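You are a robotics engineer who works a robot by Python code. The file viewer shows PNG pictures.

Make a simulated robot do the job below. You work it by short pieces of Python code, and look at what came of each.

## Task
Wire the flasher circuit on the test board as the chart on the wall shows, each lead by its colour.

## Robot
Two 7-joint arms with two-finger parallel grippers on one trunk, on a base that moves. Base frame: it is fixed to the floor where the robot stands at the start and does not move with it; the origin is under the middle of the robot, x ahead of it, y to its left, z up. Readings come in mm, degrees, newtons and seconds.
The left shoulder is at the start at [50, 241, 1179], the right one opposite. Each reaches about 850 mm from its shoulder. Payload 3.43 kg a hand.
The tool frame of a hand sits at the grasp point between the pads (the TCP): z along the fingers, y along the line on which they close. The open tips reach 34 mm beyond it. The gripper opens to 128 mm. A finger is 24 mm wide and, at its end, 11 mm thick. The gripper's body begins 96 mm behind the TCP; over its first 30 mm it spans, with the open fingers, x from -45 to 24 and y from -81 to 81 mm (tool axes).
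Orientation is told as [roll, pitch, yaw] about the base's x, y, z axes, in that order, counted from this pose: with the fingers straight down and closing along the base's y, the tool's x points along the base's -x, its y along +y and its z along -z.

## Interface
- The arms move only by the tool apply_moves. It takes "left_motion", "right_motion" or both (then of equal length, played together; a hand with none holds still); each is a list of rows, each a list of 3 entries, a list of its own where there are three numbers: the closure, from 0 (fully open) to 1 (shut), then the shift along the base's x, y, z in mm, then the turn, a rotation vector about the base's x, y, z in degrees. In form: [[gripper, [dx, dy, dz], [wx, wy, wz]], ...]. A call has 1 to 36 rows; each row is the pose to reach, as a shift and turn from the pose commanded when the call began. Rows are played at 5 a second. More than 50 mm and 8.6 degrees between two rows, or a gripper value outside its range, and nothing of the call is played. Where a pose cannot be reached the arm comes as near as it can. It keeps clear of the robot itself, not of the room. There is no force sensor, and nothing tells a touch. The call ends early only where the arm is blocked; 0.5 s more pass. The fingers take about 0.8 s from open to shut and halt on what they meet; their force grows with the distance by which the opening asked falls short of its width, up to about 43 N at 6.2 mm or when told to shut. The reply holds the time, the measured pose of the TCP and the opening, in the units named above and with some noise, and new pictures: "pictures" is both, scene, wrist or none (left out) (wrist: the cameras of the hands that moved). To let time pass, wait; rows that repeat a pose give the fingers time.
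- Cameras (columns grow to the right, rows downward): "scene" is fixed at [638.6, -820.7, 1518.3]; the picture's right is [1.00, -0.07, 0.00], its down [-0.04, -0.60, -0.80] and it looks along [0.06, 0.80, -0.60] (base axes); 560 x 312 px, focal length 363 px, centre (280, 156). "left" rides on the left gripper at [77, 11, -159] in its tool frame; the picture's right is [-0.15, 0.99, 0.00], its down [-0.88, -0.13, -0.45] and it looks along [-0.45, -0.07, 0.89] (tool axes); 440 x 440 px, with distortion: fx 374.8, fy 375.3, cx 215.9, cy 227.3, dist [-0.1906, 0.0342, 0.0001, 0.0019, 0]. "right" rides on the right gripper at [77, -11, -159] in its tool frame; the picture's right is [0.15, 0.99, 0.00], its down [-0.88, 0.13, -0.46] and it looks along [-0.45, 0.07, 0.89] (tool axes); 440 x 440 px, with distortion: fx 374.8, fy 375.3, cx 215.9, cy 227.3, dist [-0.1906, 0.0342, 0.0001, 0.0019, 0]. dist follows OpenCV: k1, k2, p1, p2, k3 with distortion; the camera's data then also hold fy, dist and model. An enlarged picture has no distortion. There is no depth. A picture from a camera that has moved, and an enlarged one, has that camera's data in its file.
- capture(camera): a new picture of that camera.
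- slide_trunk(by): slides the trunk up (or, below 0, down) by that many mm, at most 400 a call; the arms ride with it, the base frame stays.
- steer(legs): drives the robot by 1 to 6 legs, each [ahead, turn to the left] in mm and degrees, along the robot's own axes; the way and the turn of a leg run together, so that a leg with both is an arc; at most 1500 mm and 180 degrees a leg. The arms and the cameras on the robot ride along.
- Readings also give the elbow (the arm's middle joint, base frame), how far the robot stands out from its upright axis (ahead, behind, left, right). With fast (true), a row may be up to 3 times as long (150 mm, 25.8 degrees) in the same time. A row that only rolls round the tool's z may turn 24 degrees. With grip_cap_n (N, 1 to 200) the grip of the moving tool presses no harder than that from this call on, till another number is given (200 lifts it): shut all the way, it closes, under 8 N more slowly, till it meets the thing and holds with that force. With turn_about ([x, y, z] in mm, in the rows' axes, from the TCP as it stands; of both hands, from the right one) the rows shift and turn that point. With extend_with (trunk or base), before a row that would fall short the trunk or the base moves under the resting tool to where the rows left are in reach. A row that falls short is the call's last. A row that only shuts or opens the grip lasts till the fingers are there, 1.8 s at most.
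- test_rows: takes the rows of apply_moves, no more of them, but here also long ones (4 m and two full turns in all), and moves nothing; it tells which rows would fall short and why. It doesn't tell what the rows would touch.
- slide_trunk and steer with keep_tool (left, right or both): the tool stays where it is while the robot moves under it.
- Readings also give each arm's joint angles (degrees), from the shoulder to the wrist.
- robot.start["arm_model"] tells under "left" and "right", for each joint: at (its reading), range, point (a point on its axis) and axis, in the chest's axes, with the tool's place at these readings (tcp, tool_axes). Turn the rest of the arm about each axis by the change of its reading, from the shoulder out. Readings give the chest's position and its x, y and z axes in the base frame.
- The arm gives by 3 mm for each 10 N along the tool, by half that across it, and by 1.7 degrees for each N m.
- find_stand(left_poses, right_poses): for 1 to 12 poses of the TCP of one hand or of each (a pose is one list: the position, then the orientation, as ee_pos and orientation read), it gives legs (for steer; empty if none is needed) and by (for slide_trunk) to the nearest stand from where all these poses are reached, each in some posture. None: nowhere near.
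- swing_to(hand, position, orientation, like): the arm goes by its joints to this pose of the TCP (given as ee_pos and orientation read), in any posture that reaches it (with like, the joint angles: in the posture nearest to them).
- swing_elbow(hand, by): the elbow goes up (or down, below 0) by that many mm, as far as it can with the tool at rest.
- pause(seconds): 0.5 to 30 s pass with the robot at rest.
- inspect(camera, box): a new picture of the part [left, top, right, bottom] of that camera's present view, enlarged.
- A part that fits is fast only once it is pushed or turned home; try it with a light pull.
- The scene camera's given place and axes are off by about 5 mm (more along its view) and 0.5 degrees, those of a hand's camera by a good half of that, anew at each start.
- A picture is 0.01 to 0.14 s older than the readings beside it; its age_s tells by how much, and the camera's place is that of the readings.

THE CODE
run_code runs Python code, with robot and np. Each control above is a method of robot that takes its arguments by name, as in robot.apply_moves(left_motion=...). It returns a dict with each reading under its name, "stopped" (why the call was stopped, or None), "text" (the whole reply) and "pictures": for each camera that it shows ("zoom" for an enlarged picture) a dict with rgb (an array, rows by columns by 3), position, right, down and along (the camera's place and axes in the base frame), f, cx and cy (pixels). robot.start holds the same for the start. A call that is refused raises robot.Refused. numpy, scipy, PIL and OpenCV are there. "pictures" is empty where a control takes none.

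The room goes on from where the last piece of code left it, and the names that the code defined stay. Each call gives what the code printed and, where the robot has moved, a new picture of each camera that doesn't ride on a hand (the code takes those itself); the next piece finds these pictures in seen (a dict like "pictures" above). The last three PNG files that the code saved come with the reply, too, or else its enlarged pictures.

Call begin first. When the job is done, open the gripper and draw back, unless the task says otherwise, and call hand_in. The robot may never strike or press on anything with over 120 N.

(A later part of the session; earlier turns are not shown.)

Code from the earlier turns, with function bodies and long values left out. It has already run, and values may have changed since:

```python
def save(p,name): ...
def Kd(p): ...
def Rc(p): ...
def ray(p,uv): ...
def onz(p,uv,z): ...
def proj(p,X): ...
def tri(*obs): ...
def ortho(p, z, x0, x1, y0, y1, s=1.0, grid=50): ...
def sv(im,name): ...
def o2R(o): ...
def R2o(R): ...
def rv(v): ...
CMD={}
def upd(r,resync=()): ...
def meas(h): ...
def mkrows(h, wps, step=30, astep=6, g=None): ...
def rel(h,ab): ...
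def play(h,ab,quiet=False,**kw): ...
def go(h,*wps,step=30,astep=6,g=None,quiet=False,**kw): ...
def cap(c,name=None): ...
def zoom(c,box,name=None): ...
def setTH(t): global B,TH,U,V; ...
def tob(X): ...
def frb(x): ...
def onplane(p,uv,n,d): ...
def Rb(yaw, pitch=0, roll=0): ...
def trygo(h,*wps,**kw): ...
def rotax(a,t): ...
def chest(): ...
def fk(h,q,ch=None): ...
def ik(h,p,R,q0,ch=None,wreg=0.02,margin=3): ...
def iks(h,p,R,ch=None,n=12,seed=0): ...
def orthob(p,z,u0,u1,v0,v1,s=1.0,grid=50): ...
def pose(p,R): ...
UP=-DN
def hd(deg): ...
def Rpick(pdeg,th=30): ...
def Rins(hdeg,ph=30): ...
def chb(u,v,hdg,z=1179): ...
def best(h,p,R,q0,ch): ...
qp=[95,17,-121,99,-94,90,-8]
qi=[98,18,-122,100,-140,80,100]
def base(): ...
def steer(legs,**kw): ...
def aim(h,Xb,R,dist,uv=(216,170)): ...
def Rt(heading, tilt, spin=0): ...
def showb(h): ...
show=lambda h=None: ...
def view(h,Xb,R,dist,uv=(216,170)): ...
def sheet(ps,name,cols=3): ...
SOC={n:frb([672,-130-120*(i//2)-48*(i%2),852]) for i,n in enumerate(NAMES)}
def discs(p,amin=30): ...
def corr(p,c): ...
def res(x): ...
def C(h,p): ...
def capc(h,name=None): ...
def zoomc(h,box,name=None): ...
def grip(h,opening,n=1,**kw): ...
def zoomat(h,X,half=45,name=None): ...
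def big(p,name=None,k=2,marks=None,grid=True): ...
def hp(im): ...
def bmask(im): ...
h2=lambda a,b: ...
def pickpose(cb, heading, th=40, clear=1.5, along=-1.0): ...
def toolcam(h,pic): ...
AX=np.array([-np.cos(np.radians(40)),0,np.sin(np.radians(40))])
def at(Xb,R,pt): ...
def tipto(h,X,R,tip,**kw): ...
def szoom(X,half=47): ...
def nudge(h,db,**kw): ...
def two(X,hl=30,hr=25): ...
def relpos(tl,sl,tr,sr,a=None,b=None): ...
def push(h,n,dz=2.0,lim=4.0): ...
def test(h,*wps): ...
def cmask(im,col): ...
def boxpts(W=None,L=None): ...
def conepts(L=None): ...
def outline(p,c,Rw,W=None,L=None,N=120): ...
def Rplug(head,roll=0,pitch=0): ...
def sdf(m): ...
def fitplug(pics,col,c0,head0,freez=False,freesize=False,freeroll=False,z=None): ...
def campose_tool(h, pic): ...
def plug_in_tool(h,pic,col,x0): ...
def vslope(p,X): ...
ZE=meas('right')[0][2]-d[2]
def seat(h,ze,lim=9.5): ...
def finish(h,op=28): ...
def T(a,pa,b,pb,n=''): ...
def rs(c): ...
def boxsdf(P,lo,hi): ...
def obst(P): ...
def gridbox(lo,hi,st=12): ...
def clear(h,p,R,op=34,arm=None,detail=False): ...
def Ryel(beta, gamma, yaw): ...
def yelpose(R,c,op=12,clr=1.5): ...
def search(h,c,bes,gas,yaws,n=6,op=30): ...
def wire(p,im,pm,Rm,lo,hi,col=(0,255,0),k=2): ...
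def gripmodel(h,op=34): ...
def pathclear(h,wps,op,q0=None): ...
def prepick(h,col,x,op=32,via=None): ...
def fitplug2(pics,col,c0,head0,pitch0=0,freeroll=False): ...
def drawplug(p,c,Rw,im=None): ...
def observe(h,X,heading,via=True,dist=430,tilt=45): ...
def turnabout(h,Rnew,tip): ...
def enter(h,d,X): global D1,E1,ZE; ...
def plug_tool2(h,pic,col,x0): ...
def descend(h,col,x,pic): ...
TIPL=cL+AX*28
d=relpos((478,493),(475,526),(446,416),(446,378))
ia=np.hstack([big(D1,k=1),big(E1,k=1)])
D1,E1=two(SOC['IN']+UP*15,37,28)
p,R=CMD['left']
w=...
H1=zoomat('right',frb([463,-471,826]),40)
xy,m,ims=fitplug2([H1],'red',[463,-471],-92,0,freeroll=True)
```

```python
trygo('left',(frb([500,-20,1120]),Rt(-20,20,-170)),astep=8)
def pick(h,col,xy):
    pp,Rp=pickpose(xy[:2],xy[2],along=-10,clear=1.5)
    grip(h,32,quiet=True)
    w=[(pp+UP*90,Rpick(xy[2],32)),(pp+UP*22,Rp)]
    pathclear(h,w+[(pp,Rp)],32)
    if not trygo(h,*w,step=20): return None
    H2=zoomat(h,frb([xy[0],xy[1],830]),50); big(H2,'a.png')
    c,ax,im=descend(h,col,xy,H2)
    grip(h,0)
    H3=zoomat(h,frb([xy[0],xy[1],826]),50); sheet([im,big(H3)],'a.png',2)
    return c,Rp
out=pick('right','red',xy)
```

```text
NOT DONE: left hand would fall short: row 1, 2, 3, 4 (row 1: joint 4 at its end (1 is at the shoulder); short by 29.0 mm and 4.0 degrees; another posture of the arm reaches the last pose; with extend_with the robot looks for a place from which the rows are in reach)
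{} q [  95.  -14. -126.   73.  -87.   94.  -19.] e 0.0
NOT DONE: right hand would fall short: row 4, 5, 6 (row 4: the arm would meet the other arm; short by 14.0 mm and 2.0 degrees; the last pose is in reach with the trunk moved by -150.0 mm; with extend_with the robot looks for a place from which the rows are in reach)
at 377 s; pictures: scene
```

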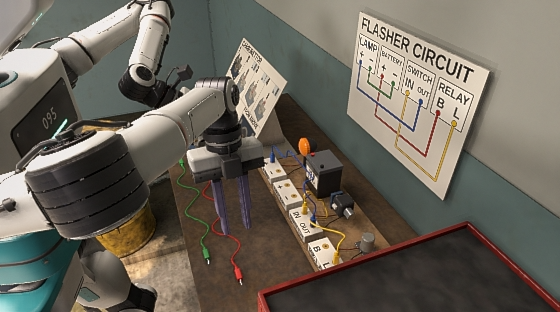

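```python
r=steer([[0,15]],keep_tool='right'); show()
ok=trygo('left',(frb([540,-100,1070]),Rt(-10,25,-175)),(frb([520,0,1120]),Rt(-20,15,-170)),astep=8)
if ok: out=pick('right','red',xy)
```

```text
stopped None base [  54.7 -280.     0.1] stands [484.0, 280.0, 512.0, 469.0]
left bench [ 491.9 -111.7 1039.8] z-axis [0.764, 0.043, -0.644] open 27.6 err [0. 0. 0.] q [ 116.   44. -114.  144. -133.   84.  109.] elbow [ 316.  164. 1284.]
right bench [ 469.8 -464.7 1011.1] z-axis [0.006, -0.211, -0.977] open 31.5 err [0. 0. 0.] q [ 116.   35. -111.  109.  -76.   90.  -23.] elbow [ 344. -685. 1297.]
left bench [ 519.5    0.1 1120.4] z-axis [0.241, -0.093, -0.966] open 27.6 err [-0.5 -0.   0.4] q [ 126.   59. -105.  106.  -75.   87.   15.] elbow [ 246.  219. 1288.]
{} q [  97.    5. -127.   90.  -87.   94.   -6.] e 0.0
right bench [ 465.8 -443.1  877.3] z-axis [-0.02, -0.648, -0.762] open 31.5 err [ 1.  -0.4  0. ] q [  98.    6. -125.   91.  -86.   96.   -6.] elbow [ 408. -536. 1220.]
plug u,v,head,pitch,roll [463.7, -464.9, -91.59, -0.5, -1.83] med res 0.47 cost 27.1
in tool: cen [14.7  0.7 52. ] axis [-0.768, 0.007, 0.64] corner along -9.5 corner height 21.7
move [  0.1   0.5 -19.8]
right bench [ 466.1 -442.3  859.2] z-axis [-0.021, -0.648, -0.762] open 31.5 err [ 1.1 -0.1  1.7] q [  96.    5. -126.   90.  -87.   95.   -6.] elbow [ 410. -528. 1204.]
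plug u,v,head,pitch,roll [464.07, -464.95, -91.69, -0.35, 0.12] med res 0.52 cost 31.4
in tool: cen [ 1.4  0.  38. ] axis [-0.767, 0.005, 0.641] corner along -10.7 corner height 2.3
right bench [ 466.1 -442.3  859.1] z-axis [-0.021, -0.648, -0.762] open 10.2 err [ 1.  -0.1  1.6] q [  96.    5. -126.   90.  -87.   95.   -6.] elbow [ 410. -528. 1204.]
at 387 s; pictures: scene, a.png
```

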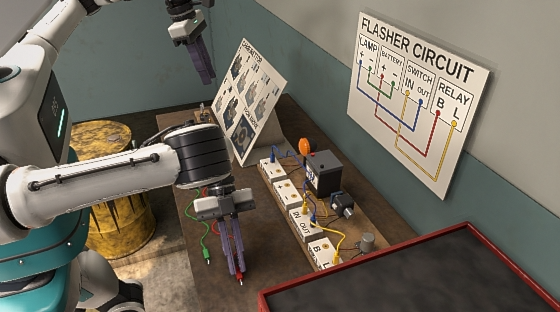

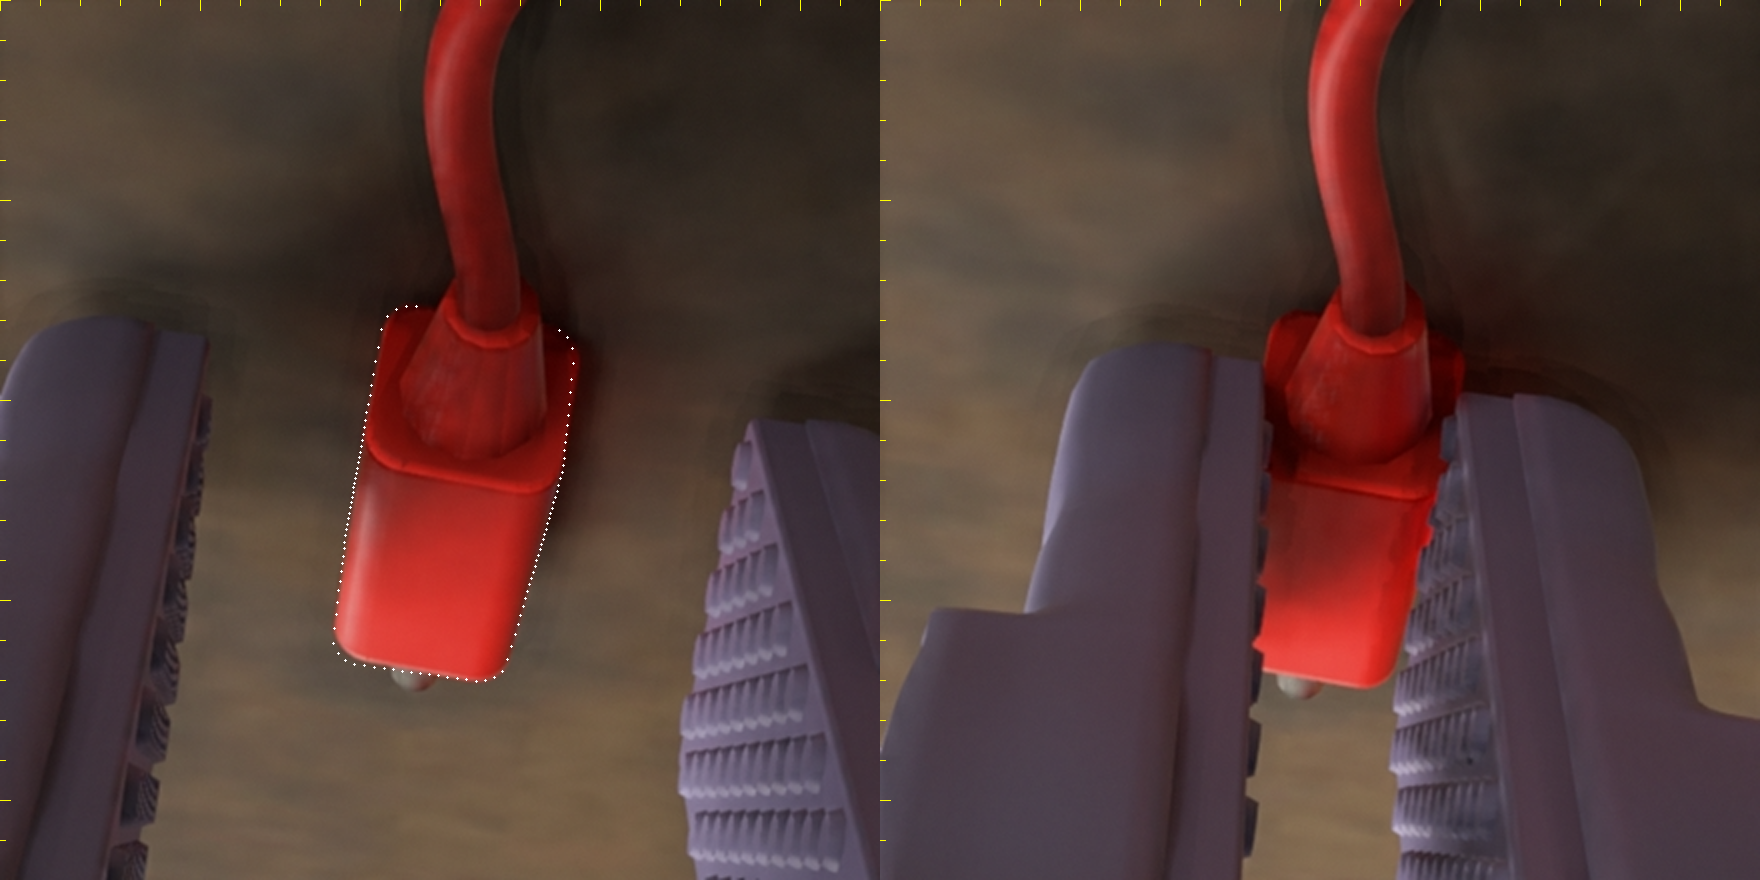

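```python
cR,Rp=out; cR=np.array([cR[0],0.6,cR[2]]); TIPR=cR+AX*28
Ri=Rins(-8,40)
w=[at([466,-463,855],Rp,cR),at([500,-440,900],Rpick(-90,32),cR),at([550,-445,910],Rt(-45,25,90),cR),at([590,-465,918],Rt(-8,38,180),cR),at([625,-482,925],Ri,cR)]
pathclear('right',w,12)
trygo('right',*w,step=12,astep=6)
grip('left',128,quiet=True)
trygo('left',(frb([520,-130,1090]),Rt(-10,20,-170)))
observe('left',SOC['RB'],-68)
tipto('right',SOC['RB']+UP*30,Ri,TIPR,step=10,quiet=True)
tipto('right',SOC['RB']+UP*14,Ri,TIPR,step=8)
D1,E1=two(SOC['RB']+UP*12,30,30)
G1=capc('right'); G2=capc('left'); sheet([G1,G2],'b.png',2)
```

```text
{'blocks': (59, [595.0, -477.0, 948.0])} q [  99.   43. -118.  121. -149.   73.  104.] e 0.0
right bench [ 596.2 -476.7  948.3] z-axis [0.76, -0.105, -0.641] open 10.2 err [ 0.6  0.7 -0. ] q [ 102.   42. -121.  121. -148.   72.  107.] elbow [ 339. -714. 1225.]
left bench [ 519.8 -130.1 1090.6] z-axis [0.34, -0.056, -0.939] open 127.3 err [-0.2 -0.2  0.6] q [ 124.   41. -106.  113.  -82.   77.   50.] elbow [ 307.  151. 1320.]
observer at [ 593.  -294.5 1022.7]
{'batt': (71, [593.0, -295.0, 1023.0])} q [ 100.   32. -102.   95.  -75.   38.  169.] e 0.0
left bench [ 594.  -296.1 1022.4] z-axis [0.265, -0.658, -0.705] open 127.3 err [ 1.4 -1.2 -0.3] q [  99.   32. -102.   95.  -75.   38.  169.] elbow [ 369.  112. 1226.]
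right bench [ 636.1 -482.5  925.8] z-axis [0.76, -0.105, -0.641] open 10.2 err [0.1 0.8 0.4] q [  97.   40. -120.  111. -150.   66.  104.] elbow [ 349. -702. 1211.]
at 407 s; pictures: scene, a.png, b.png
```

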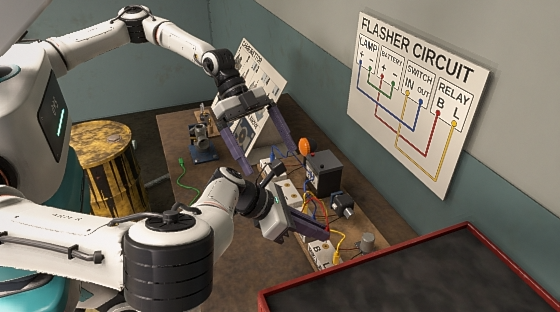

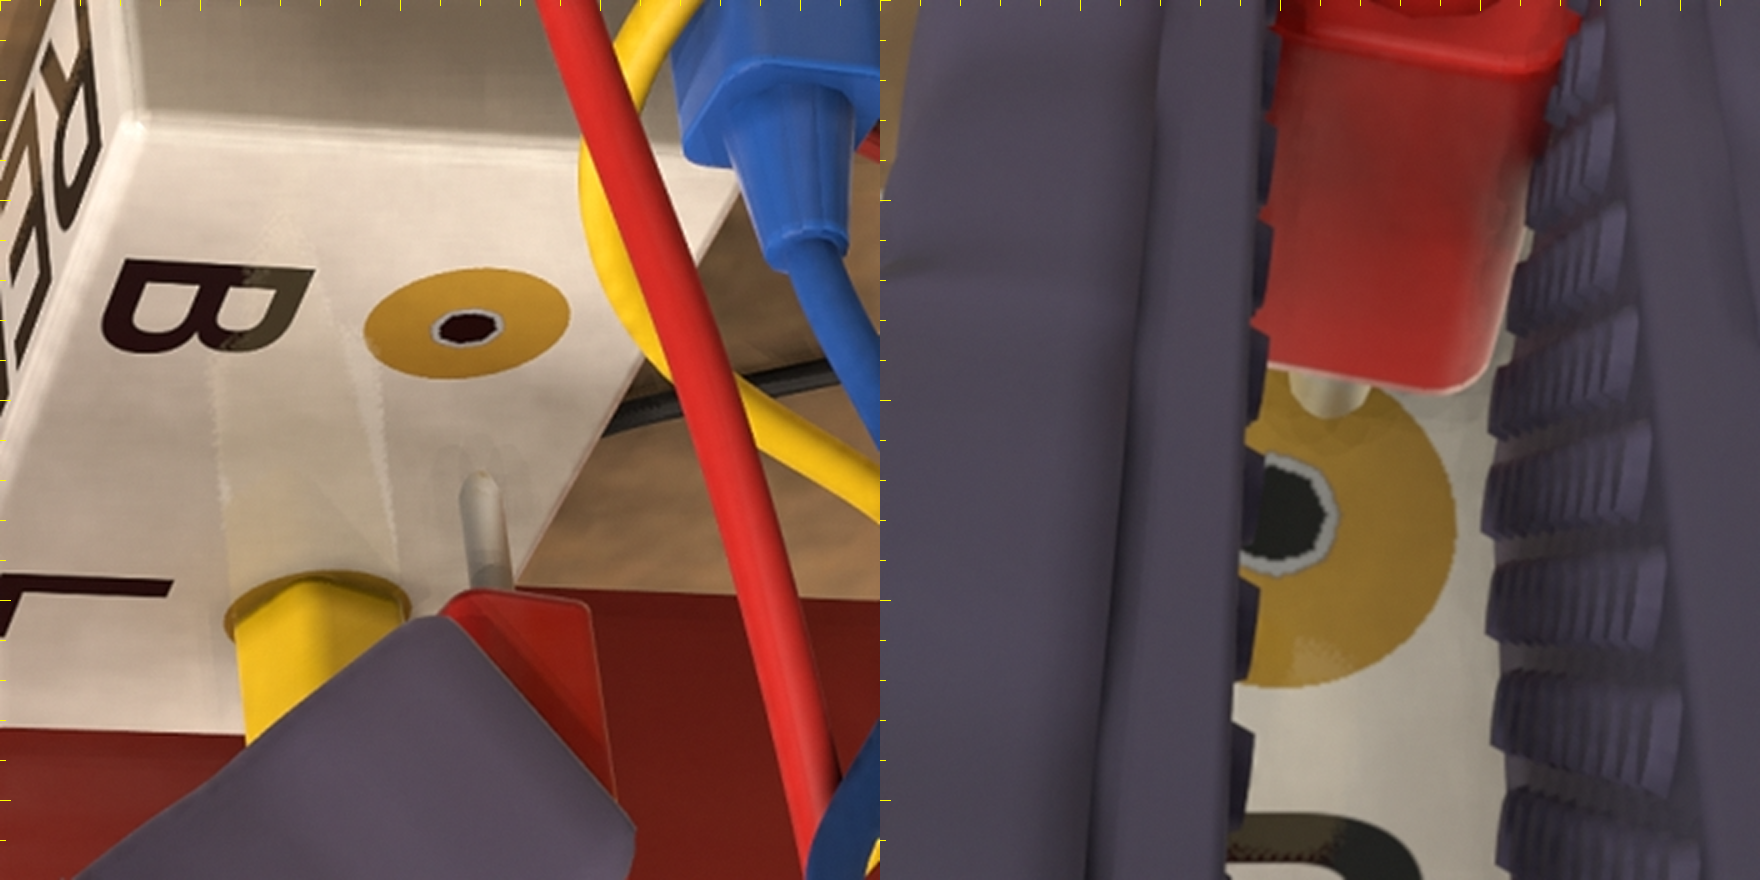

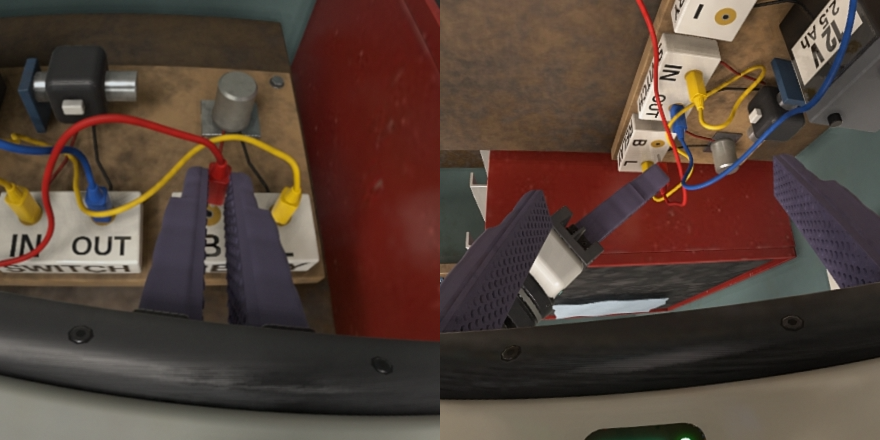

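```python
d=relpos((479,468),(468,328),(448,396),(394,514))
print('vertical slope',vslope(D1,SOC['RB']+UP*14),'pin',(492-481)/(585-490))
nudge('right',[-d[0],-d[1],-d[2]+3.5])
D1,E1=two(SOC['RB']+UP*8,28,28)
```

```text
tip [ 666.4 -487.5  874.3] [1.3 1.3] soc [ 666.4 -486.4  862.4] [1.5 1.5] rel [-0.03, -1.12, 11.88]
vertical slope 0.12484560027119863 pin 0.11578947368421053
right bench [ 635.8 -480.7  916.2] z-axis [0.76, -0.105, -0.641] open 10.2 err [-0.4  1.3 -0.8] q [  98.   39. -122.  111. -150.   65.  106.] elbow [ 353. -700. 1208.]
at 408 s; pictures: scene, a.png
```

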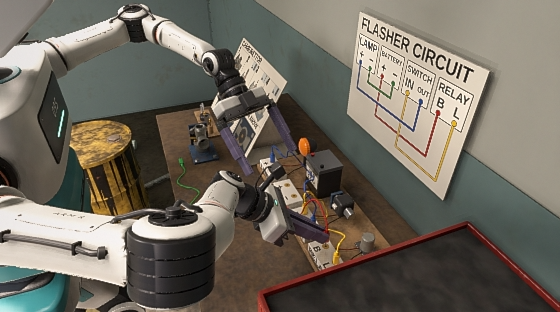

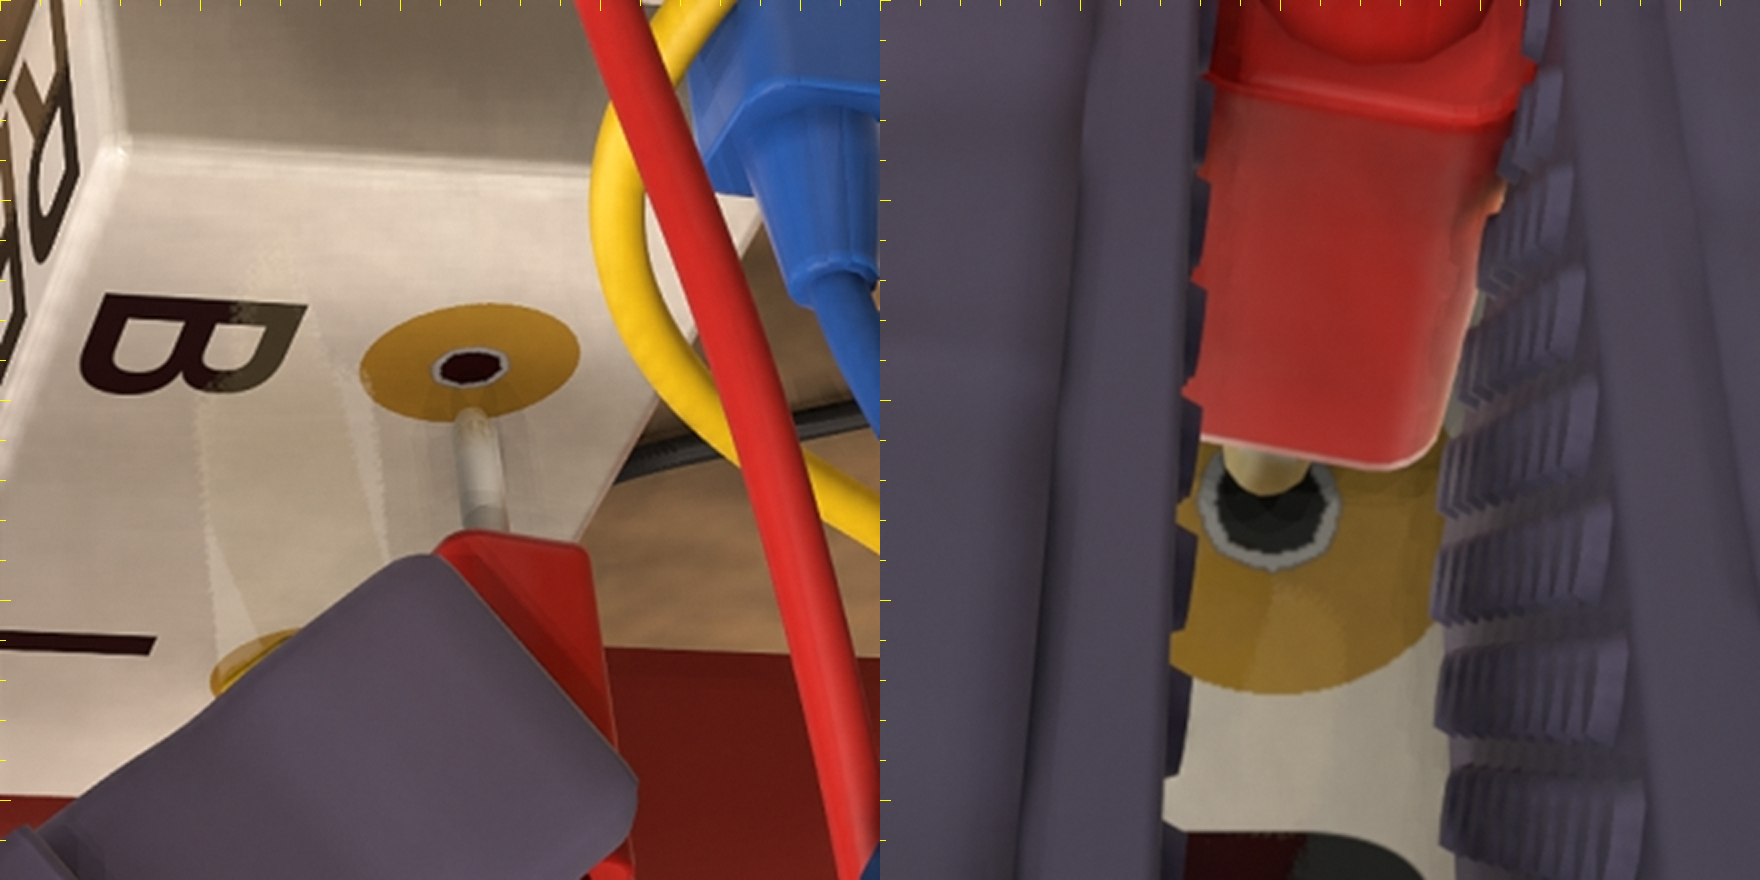

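```python
d=relpos((473,407),(470,367),(385,472),(389,507))
enter('right',d,SOC['RB']); ia=np.hstack([big(D1,k=1),big(E1,k=1)])
if ZE-meas('right')[0][2]>3:
    seat('right',ZE+0.7)
D1,E1=two(SOC['RB']+UP*14,30,33); sv(ia,'b.png')
```

```text
tip [ 665.7 -486.4  865.4] [2.1 2.1] soc [ 666.  -487.   861.6] [2.2 2.2] rel [-0.31, 0.58, 3.75]
cmd z 912.1 meas 911.9 err [ 0.9  1.2 -0.2] rot [-0.  -0.1  0.1] open 10.2
cmd z 910.1 meas 911.1 err [ 0.9 -0.2  1. ] rot [-0.1  0.  -0.1] open 10.2
cmd z 908.1 meas 908.2 err [-0.4  0.1  0.1] rot [-0.1 -0.1 -0.1] open 10.2
depth 4.253689238415518
depth 6.0 lag 0.6 [ 0.5 -0.2] | depth 7.5 lag 0.6 [-0.4 -0. ] | depth 9.4 lag 0.2 [ 1.5 -0.7] | depth 8.4 lag 2.7 [0.2 0.3] | depth 8.9 lag 3.7 [0.2 0.6] | depth 9.6 lag 4.5 [ 0.4 -0.4] | depth 10.5 lag 5.1 [-1.1 -0.3] | depth 11.8 lag 5.3 [ 0.6 -0.6] | depth 14.5 lag 4.1 [-0.3 -0.3] | depth 15.0 lag 5.1 [-0.3 -0.3] | depth 14.9 lag 6.7 [-0.9 -0.4] |
at 415 s; pictures: scene, a.png, b.png
```

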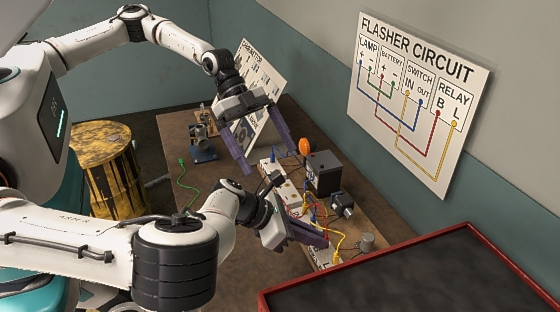

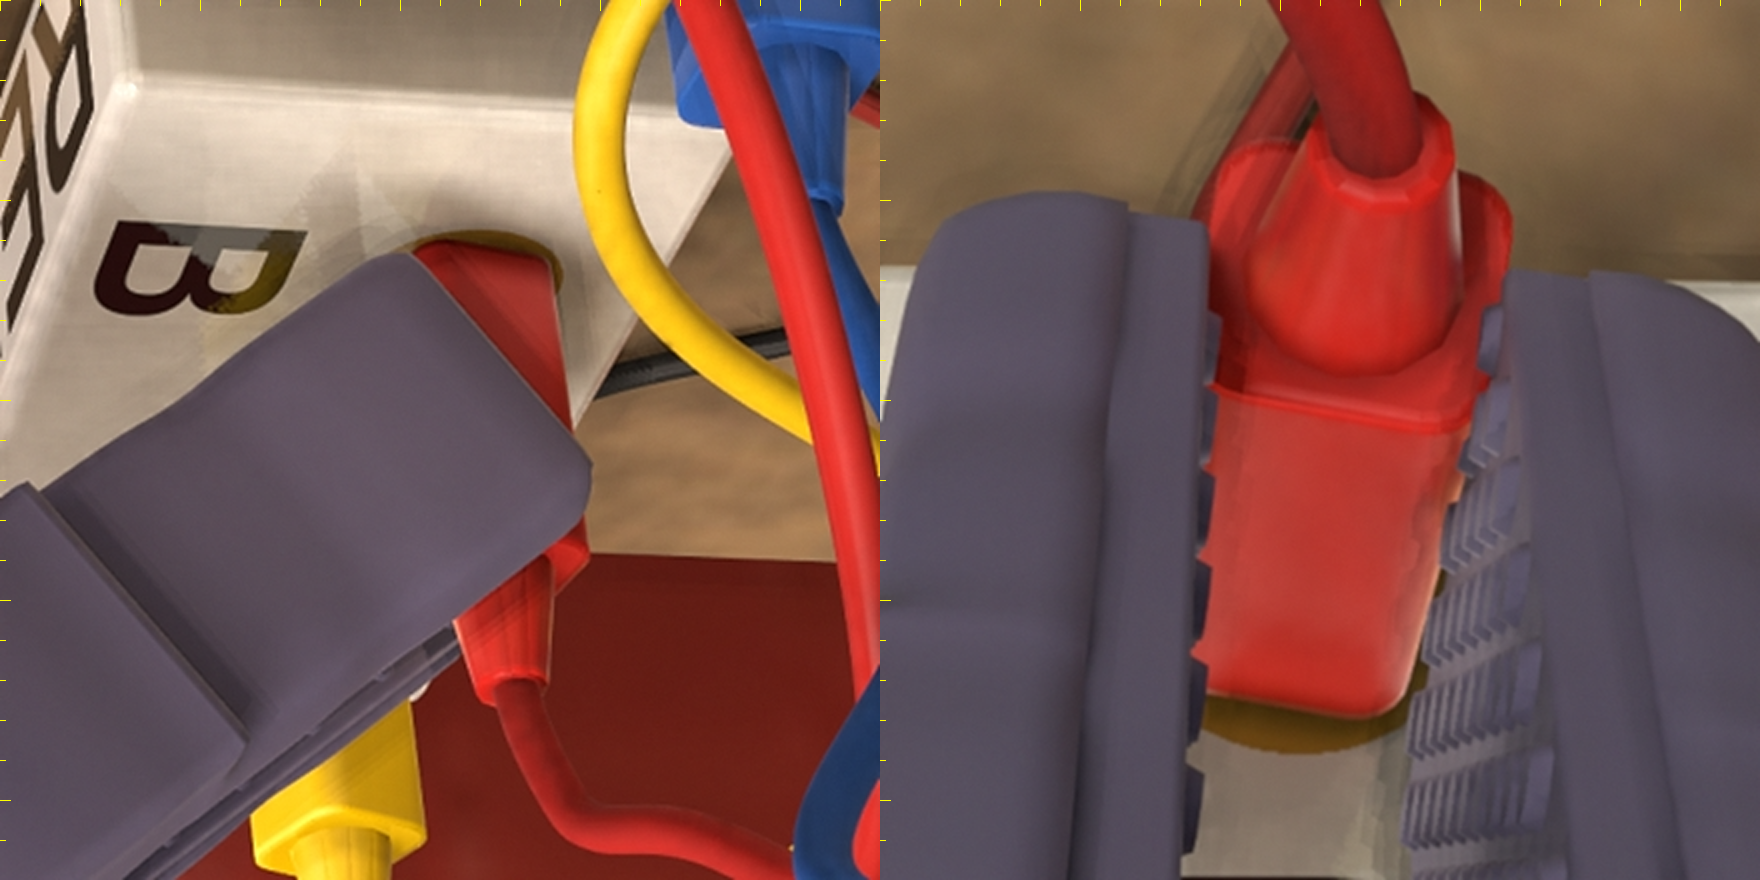

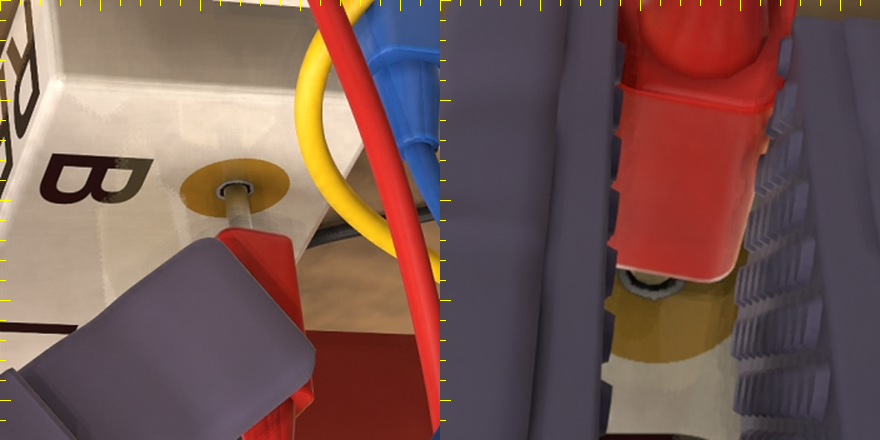

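```python
finish('right')
D1,E1=two(SOC['RB']+UP*15,28,37); sv(np.hstack([big(D1,k=1),big(E1,k=1)]),'a.png')
p,R=CMD['right']; go('right',(p+frb([-50,0,70]),R),step=20,quiet=True)
trygo('right',(frb([500,-540,1090]),Rt(15,25,170)),astep=8)
for x_ in [(frb([570,-220,1060]),Rt(-66,40,-320)),(frb([530,-150,1070]),Rt(-45,25,-235))]:
    if not trygo('left',x_,astep=8,quiet=True): break
G2=capc('left')
for x_ in [(frb([530,-170,1060]),Rt(0,15,-110)),(frb([520,-210,1040]),Rt(95,10,0))]:
    if not trygo('left',x_,astep=8,quiet=True): break
G3=capc('left'); sheet([big(G2),big(G3)],'b.png',2)
```

```text
pull 2 mm: tool rose 0.0
right bench [ 602.2 -477.2  928. ] z-axis [0.756, -0.105, -0.645] open 28.4 err [-0.   0.7  0.8] q [  99.   41. -122.  119. -150.   70.  108.] elbow [ 344. -709. 1214.]
right bench [ 502.1 -540.2 1090.6] z-axis [0.409, 0.109, -0.906] open 28.4 err [2.1 0.4 0.6] q [ 130.   66. -112.  122.  -85.   75.   30.] elbow [ 217. -796. 1271.]
at 429 s; pictures: scene, a.png, b.png
```

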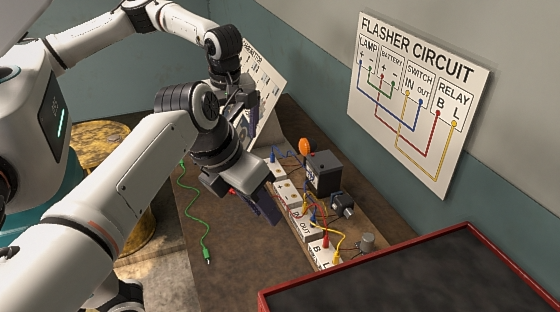

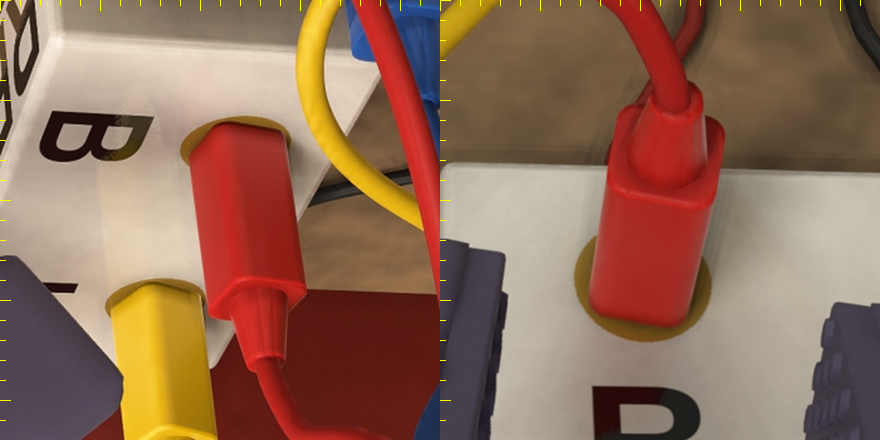

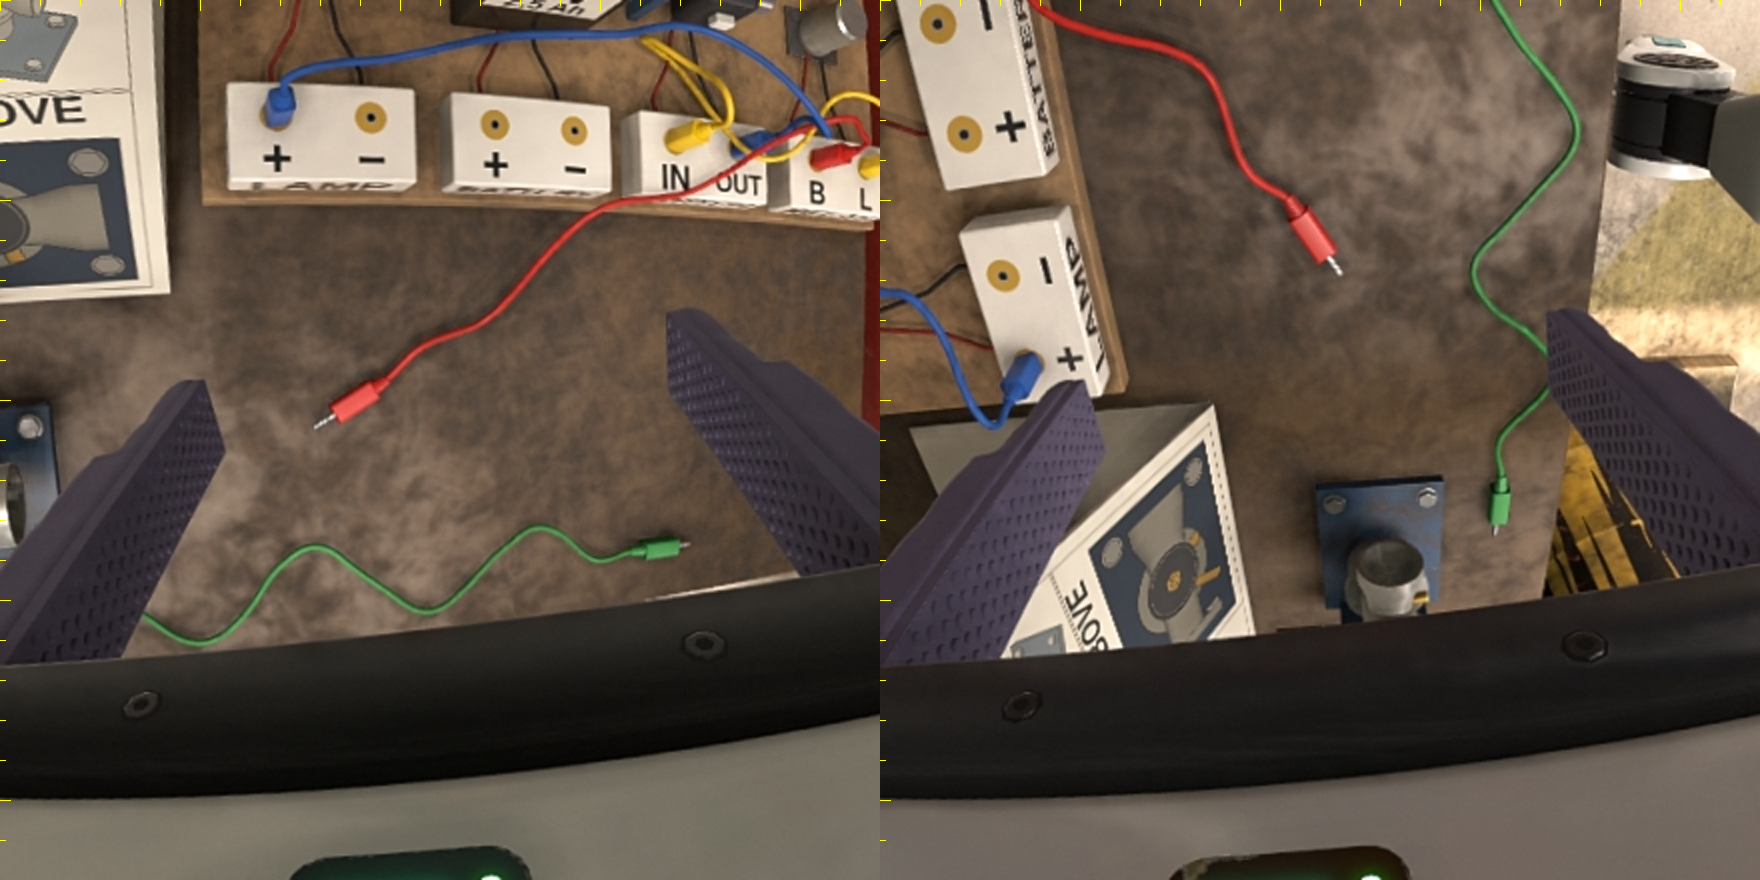

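```python
c0=tob(onz(G3,h2(433,235),826)); c1=tob(onz(G3,h2(461,274),826)); h0=np.degrees(np.arctan2(*(c1-c0)[[1,0]])); print(c0,h0)
H1=zoomat('left',frb(c0),35)
xy,m,ims=fitplug2([H1],'red',c0,h0,0,freeroll=True); sv(ims[0],'a.png')
pp,Rp=pickpose(xy[:2],xy[2],along=-10,clear=1.5)
for st in [(55,-280,0),(100,-280,0),(55,-280,-10),(55,-280,-15),(100,-280,-10)]:
    ch=chb(*st); mg,q,e=best('left',pp,Rp,qp,ch); R=Rins(0,40); mg2,q2,e2=best('left',SOC['B+']-UP*14-R@TIPL,R,qi,ch)
    print(st,round(mg),q.round(),round(e,1),'| insert',round(mg2),q2.round(),round(e2,1))
```

```text
[ 516.6 -179.8  826. ] 120.40928872562021
plug u,v,head,pitch,roll [516.68, -180.35, 120.66, -5.24, 2.09] med res 0.17 cost 6.3
(55, -280, 0) 6 [  82.  -15. -117.   33.  -81.  109.  -13.] 0.0 | insert 19 [  94.   11. -119.   97. -145.   68.  110.] 0.0
(100, -280, 0) 10 [  88.   -8. -120.   55.  -73.  105.    1.] 0.0 | insert 18 [  95.   11. -121.  107. -146.   75.  116.] 0.0
(55, -280, -10) 11 [  89.    3. -121.   56.  -72.  104.    0.] 0.0 | insert 16 [  94.   25. -120.  107. -148.   75.  114.] 0.0
(55, -280, -15) 14 [  91.   11. -123.   65.  -70.  101.    5.] 0.0 | insert 15 [  93.   32. -120.  112. -149.   78.  115.] 0.0
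(100, -280, -10) 15 [  92.    6. -122.   71.  -69.  100.   10.] 0.0 | insert 16 [  95.   24. -122.  116. -148.   81.  120.] 0.0
at 429 s; pictures: a.png
```

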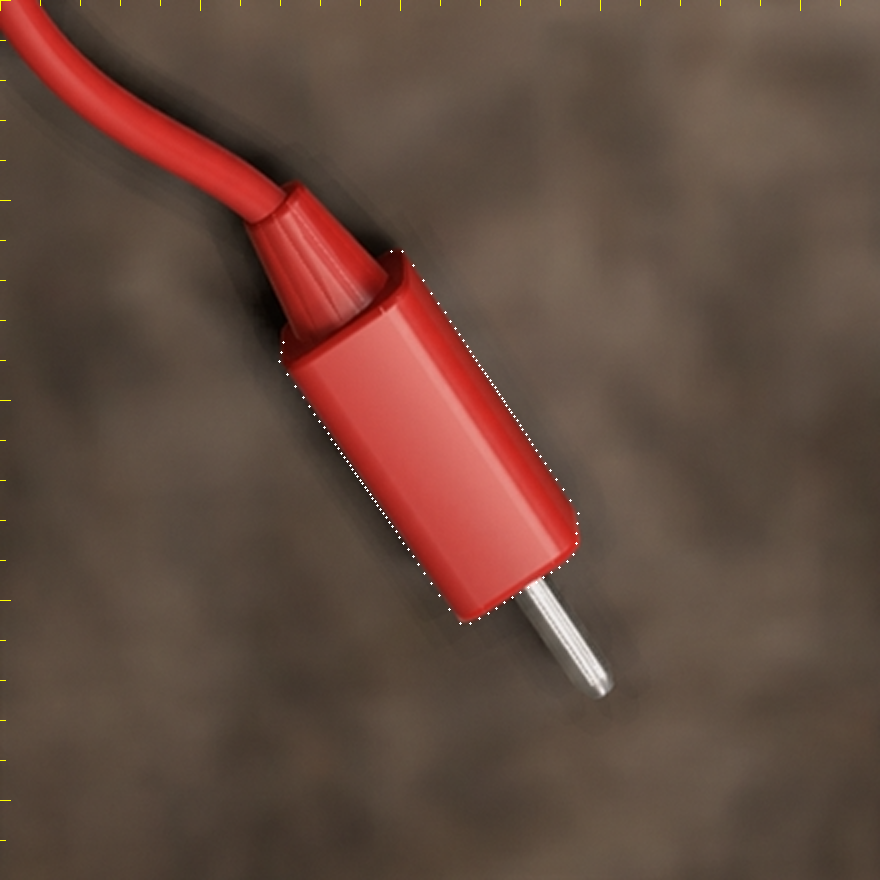

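```python
r=steer([[0,-12]],keep_tool='left')
out=pick('left','red',xy)
```

```text
stopped None base [  52.8 -280.   -11.9] stands [532.0, 280.0, 452.0, 584.0]
{'blocks': (48, [528.0, -200.0, 855.0]), 'board': (63, [528.0, -200.0, 855.0]), 'batt': (75, [528.0, -200.0, 855.0])} q [  87.    6. -118.   57.  -76.  105.    1.] e 0.0
left bench [ 527.7 -198.6  877.7] z-axis [-0.331, 0.556, -0.763] open 32.3 err [-0.9  1.1  0.4] q [  89.    7. -117.   60.  -75.  107.    2.] elbow [ 460.  -97. 1172.]
plug u,v,head,pitch,roll [514.73, -178.45, 120.13, 0.01, 3.61] med res 0.45 cost 28.6
in tool: cen [15.1 -0.1 55.4] axis [-0.763, -0.01, 0.646] corner along -11.4 corner height 24.6
move [  0.1   1.6 -22.6]
left bench [ 527.5 -198.   853.6] z-axis [-0.33, 0.551, -0.766] open 32.3 err [-0.9  0.  -1.2] q [  86.    7. -118.   57.  -76.  105.    1.] elbow [ 459.  -99. 1160.]
plug u,v,head,pitch,roll [515.67, -179.08, 120.19, -1.35, 2.55] med res 0.39 cost 29.5
in tool: cen [ 1.8  0.6 35.9] axis [-0.78, -0.007, 0.626] corner along -9.1 corner height 1.3
left bench [ 527.6 -198.   854. ] z-axis [-0.33, 0.551, -0.766] open 10.3 err [-0.8  0.  -0.8] q [  86.    7. -117.   57.  -76.  105.    1.] elbow [ 459.  -99. 1160.]
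at 438 s; pictures: scene, a.png
```

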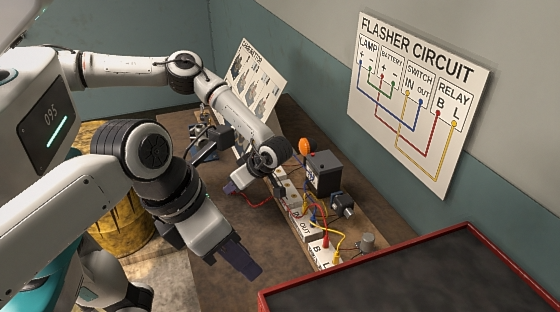

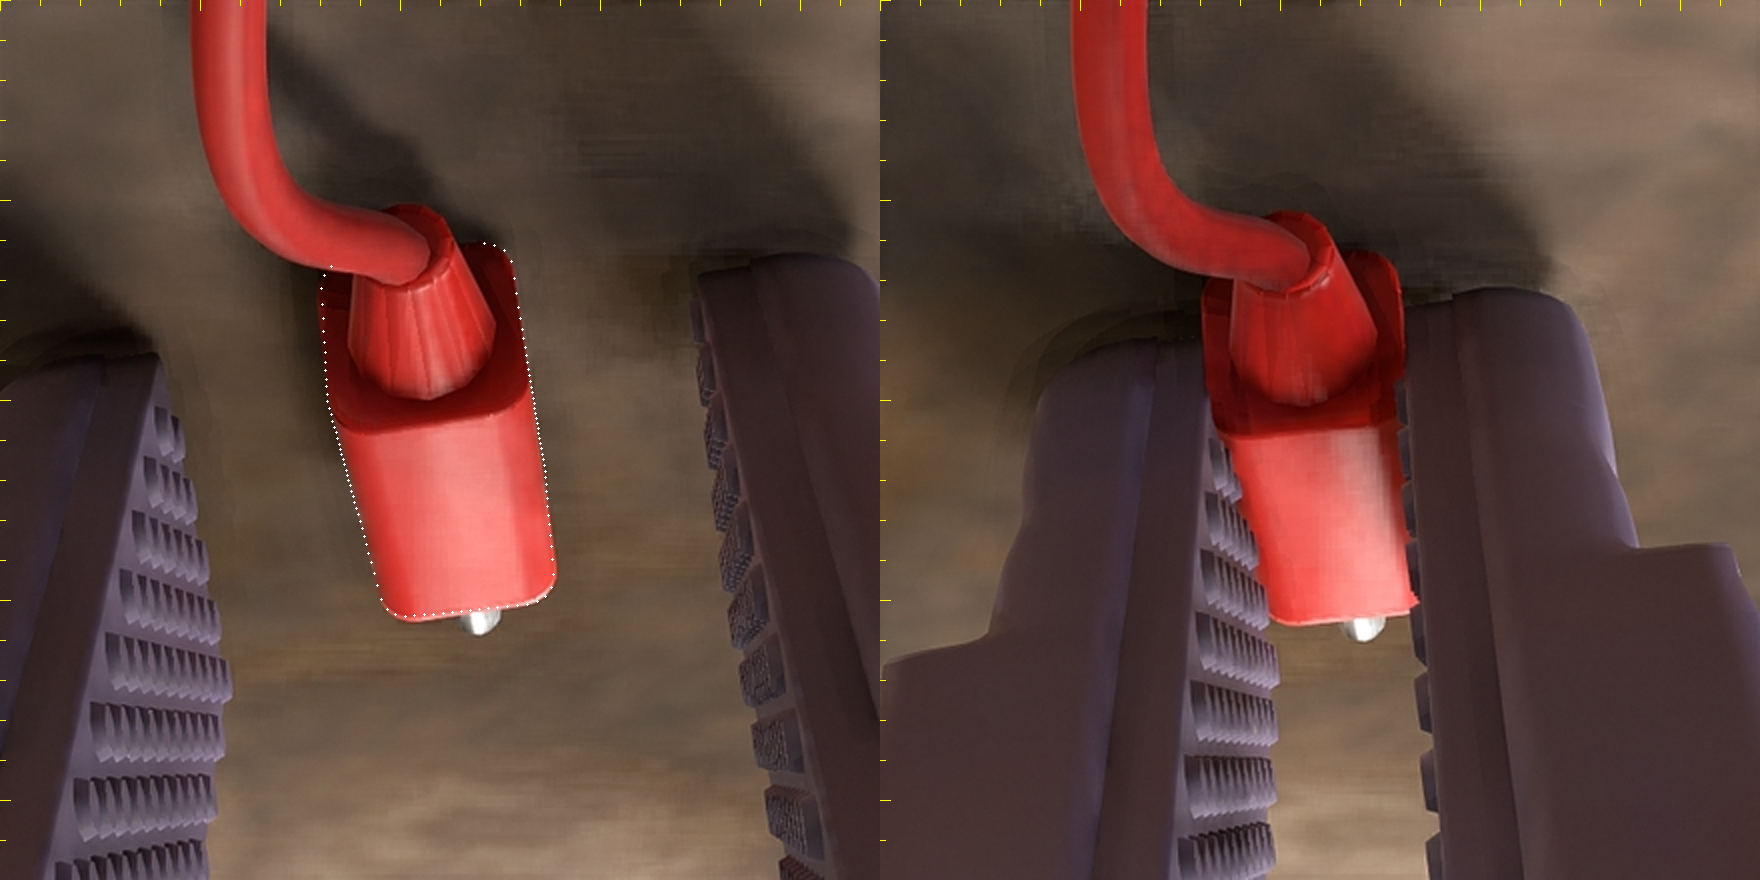

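```python
cL,Rp=out; cL=np.array([cL[0],0.6,cL[2]]); TIPL=cL+AX*28
Ri=Rins(0,40)
w=[at([522,-190,850],Rp,cL),at([545,-215,900],Rpick(108,34),cL),at([575,-235,925],Rt(50,25,-90),cL),at([600,-245,935],Rt(0,38,180),cL),at([635,-250,935],Ri,cL)]
pathclear('left',w,12)
trygo('left',*w,step=12,astep=6)
grip('right',128,quiet=True)
big(capc('left'),'a.png'); big(szoom(frb([660,-350,900]),75),'b.png');
```

```text
{'batt': (76, [531.0, -203.0, 867.0]), 'board': (73, [531.0, -203.0, 867.0]), 'blocks': (58, [531.0, -203.0, 867.0])} q [ 100.   30. -116.  118. -143.   82.  113.] e 0.0
left bench [ 606.7 -248.8  957.7] z-axis [0.767, 0.001, -0.641] open 10.3 err [0.1 0.6 1. ] q [ 102.   29. -120.  118. -142.   80.  116.] elbow [ 448.   23. 1238.]
at 446 s; pictures: scene, a.png, b.png
```

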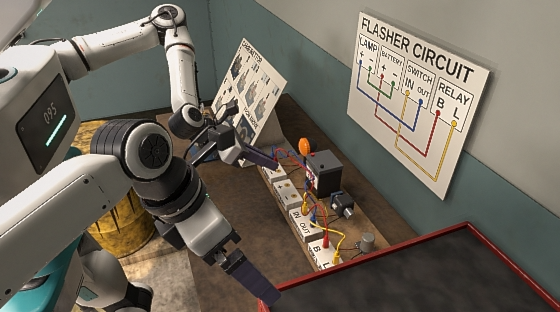

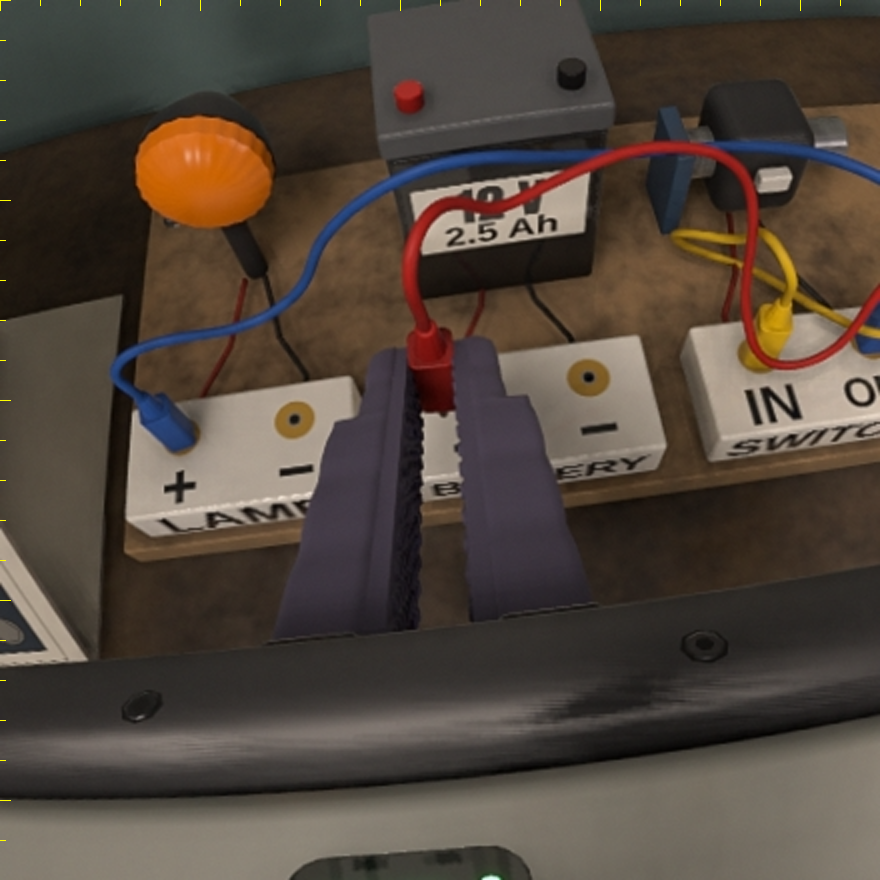

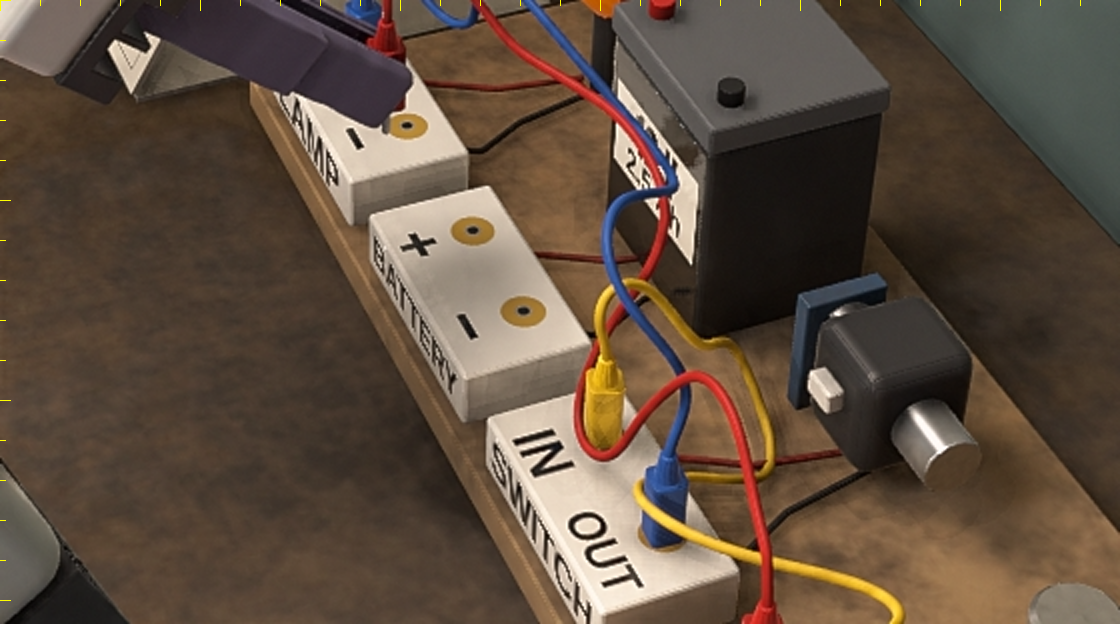

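```python
def observe(h,X,heading,dist=430,tilt=45):
    sg=1 if h=='right' else -1
    Rs=Rt(heading,tilt,0); ps=aim(h,tob(X)+[0,0,8],Rs,dist,(216,150)); b=tob(ps); print('observer at',b)
    wl=[(frb([b[0]-70,b[1]-sg*60,b[2]+65]),Rt(sg*10,25,sg*170)),(frb([b[0]-45,b[1]-sg*50,b[2]+60]),Rt(sg*50,40,sg*240)),(frb([b[0]-25,b[1]-sg*30,b[2]+45]),Rt(heading-sg*4,45,sg*310)),(ps,Rs)]
    pathclear(h,wl,128)
    for x_ in wl:
        if not trygo(h,x_,astep=8,quiet=True): return False
    show(h); return True
observe('right',SOC['B+'],70)
tipto('left',SOC['B+']+UP*35,Ri,TIPL,step=10,quiet=True)
tipto('left',SOC['B+']+UP*14,Ri,TIPL,step=8)
D1,E1=two(SOC['B+']+UP*12,30,30)
```

```text
observer at [ 599.6 -451.1 1022.9]
{} q [ 104.   33. -113.   78.  -37.   48.  120.] e 0.0
right bench [ 601.5 -449.7 1022.6] z-axis [0.243, 0.661, -0.71] open 128.2 err [ 1.4  1.9 -0.3] q [ 104.   33. -112.   78.  -38.   49.  121.] elbow [ 274. -731. 1246.]
left bench [ 636.  -254.   923.6] z-axis [0.767, 0.001, -0.641] open 10.3 err [-0.5  0.5 -0.3] q [  99.   27. -122.  110. -144.   75.  115.] elbow [ 449.    6. 1218.]
at 455 s; pictures: scene, a.png
```

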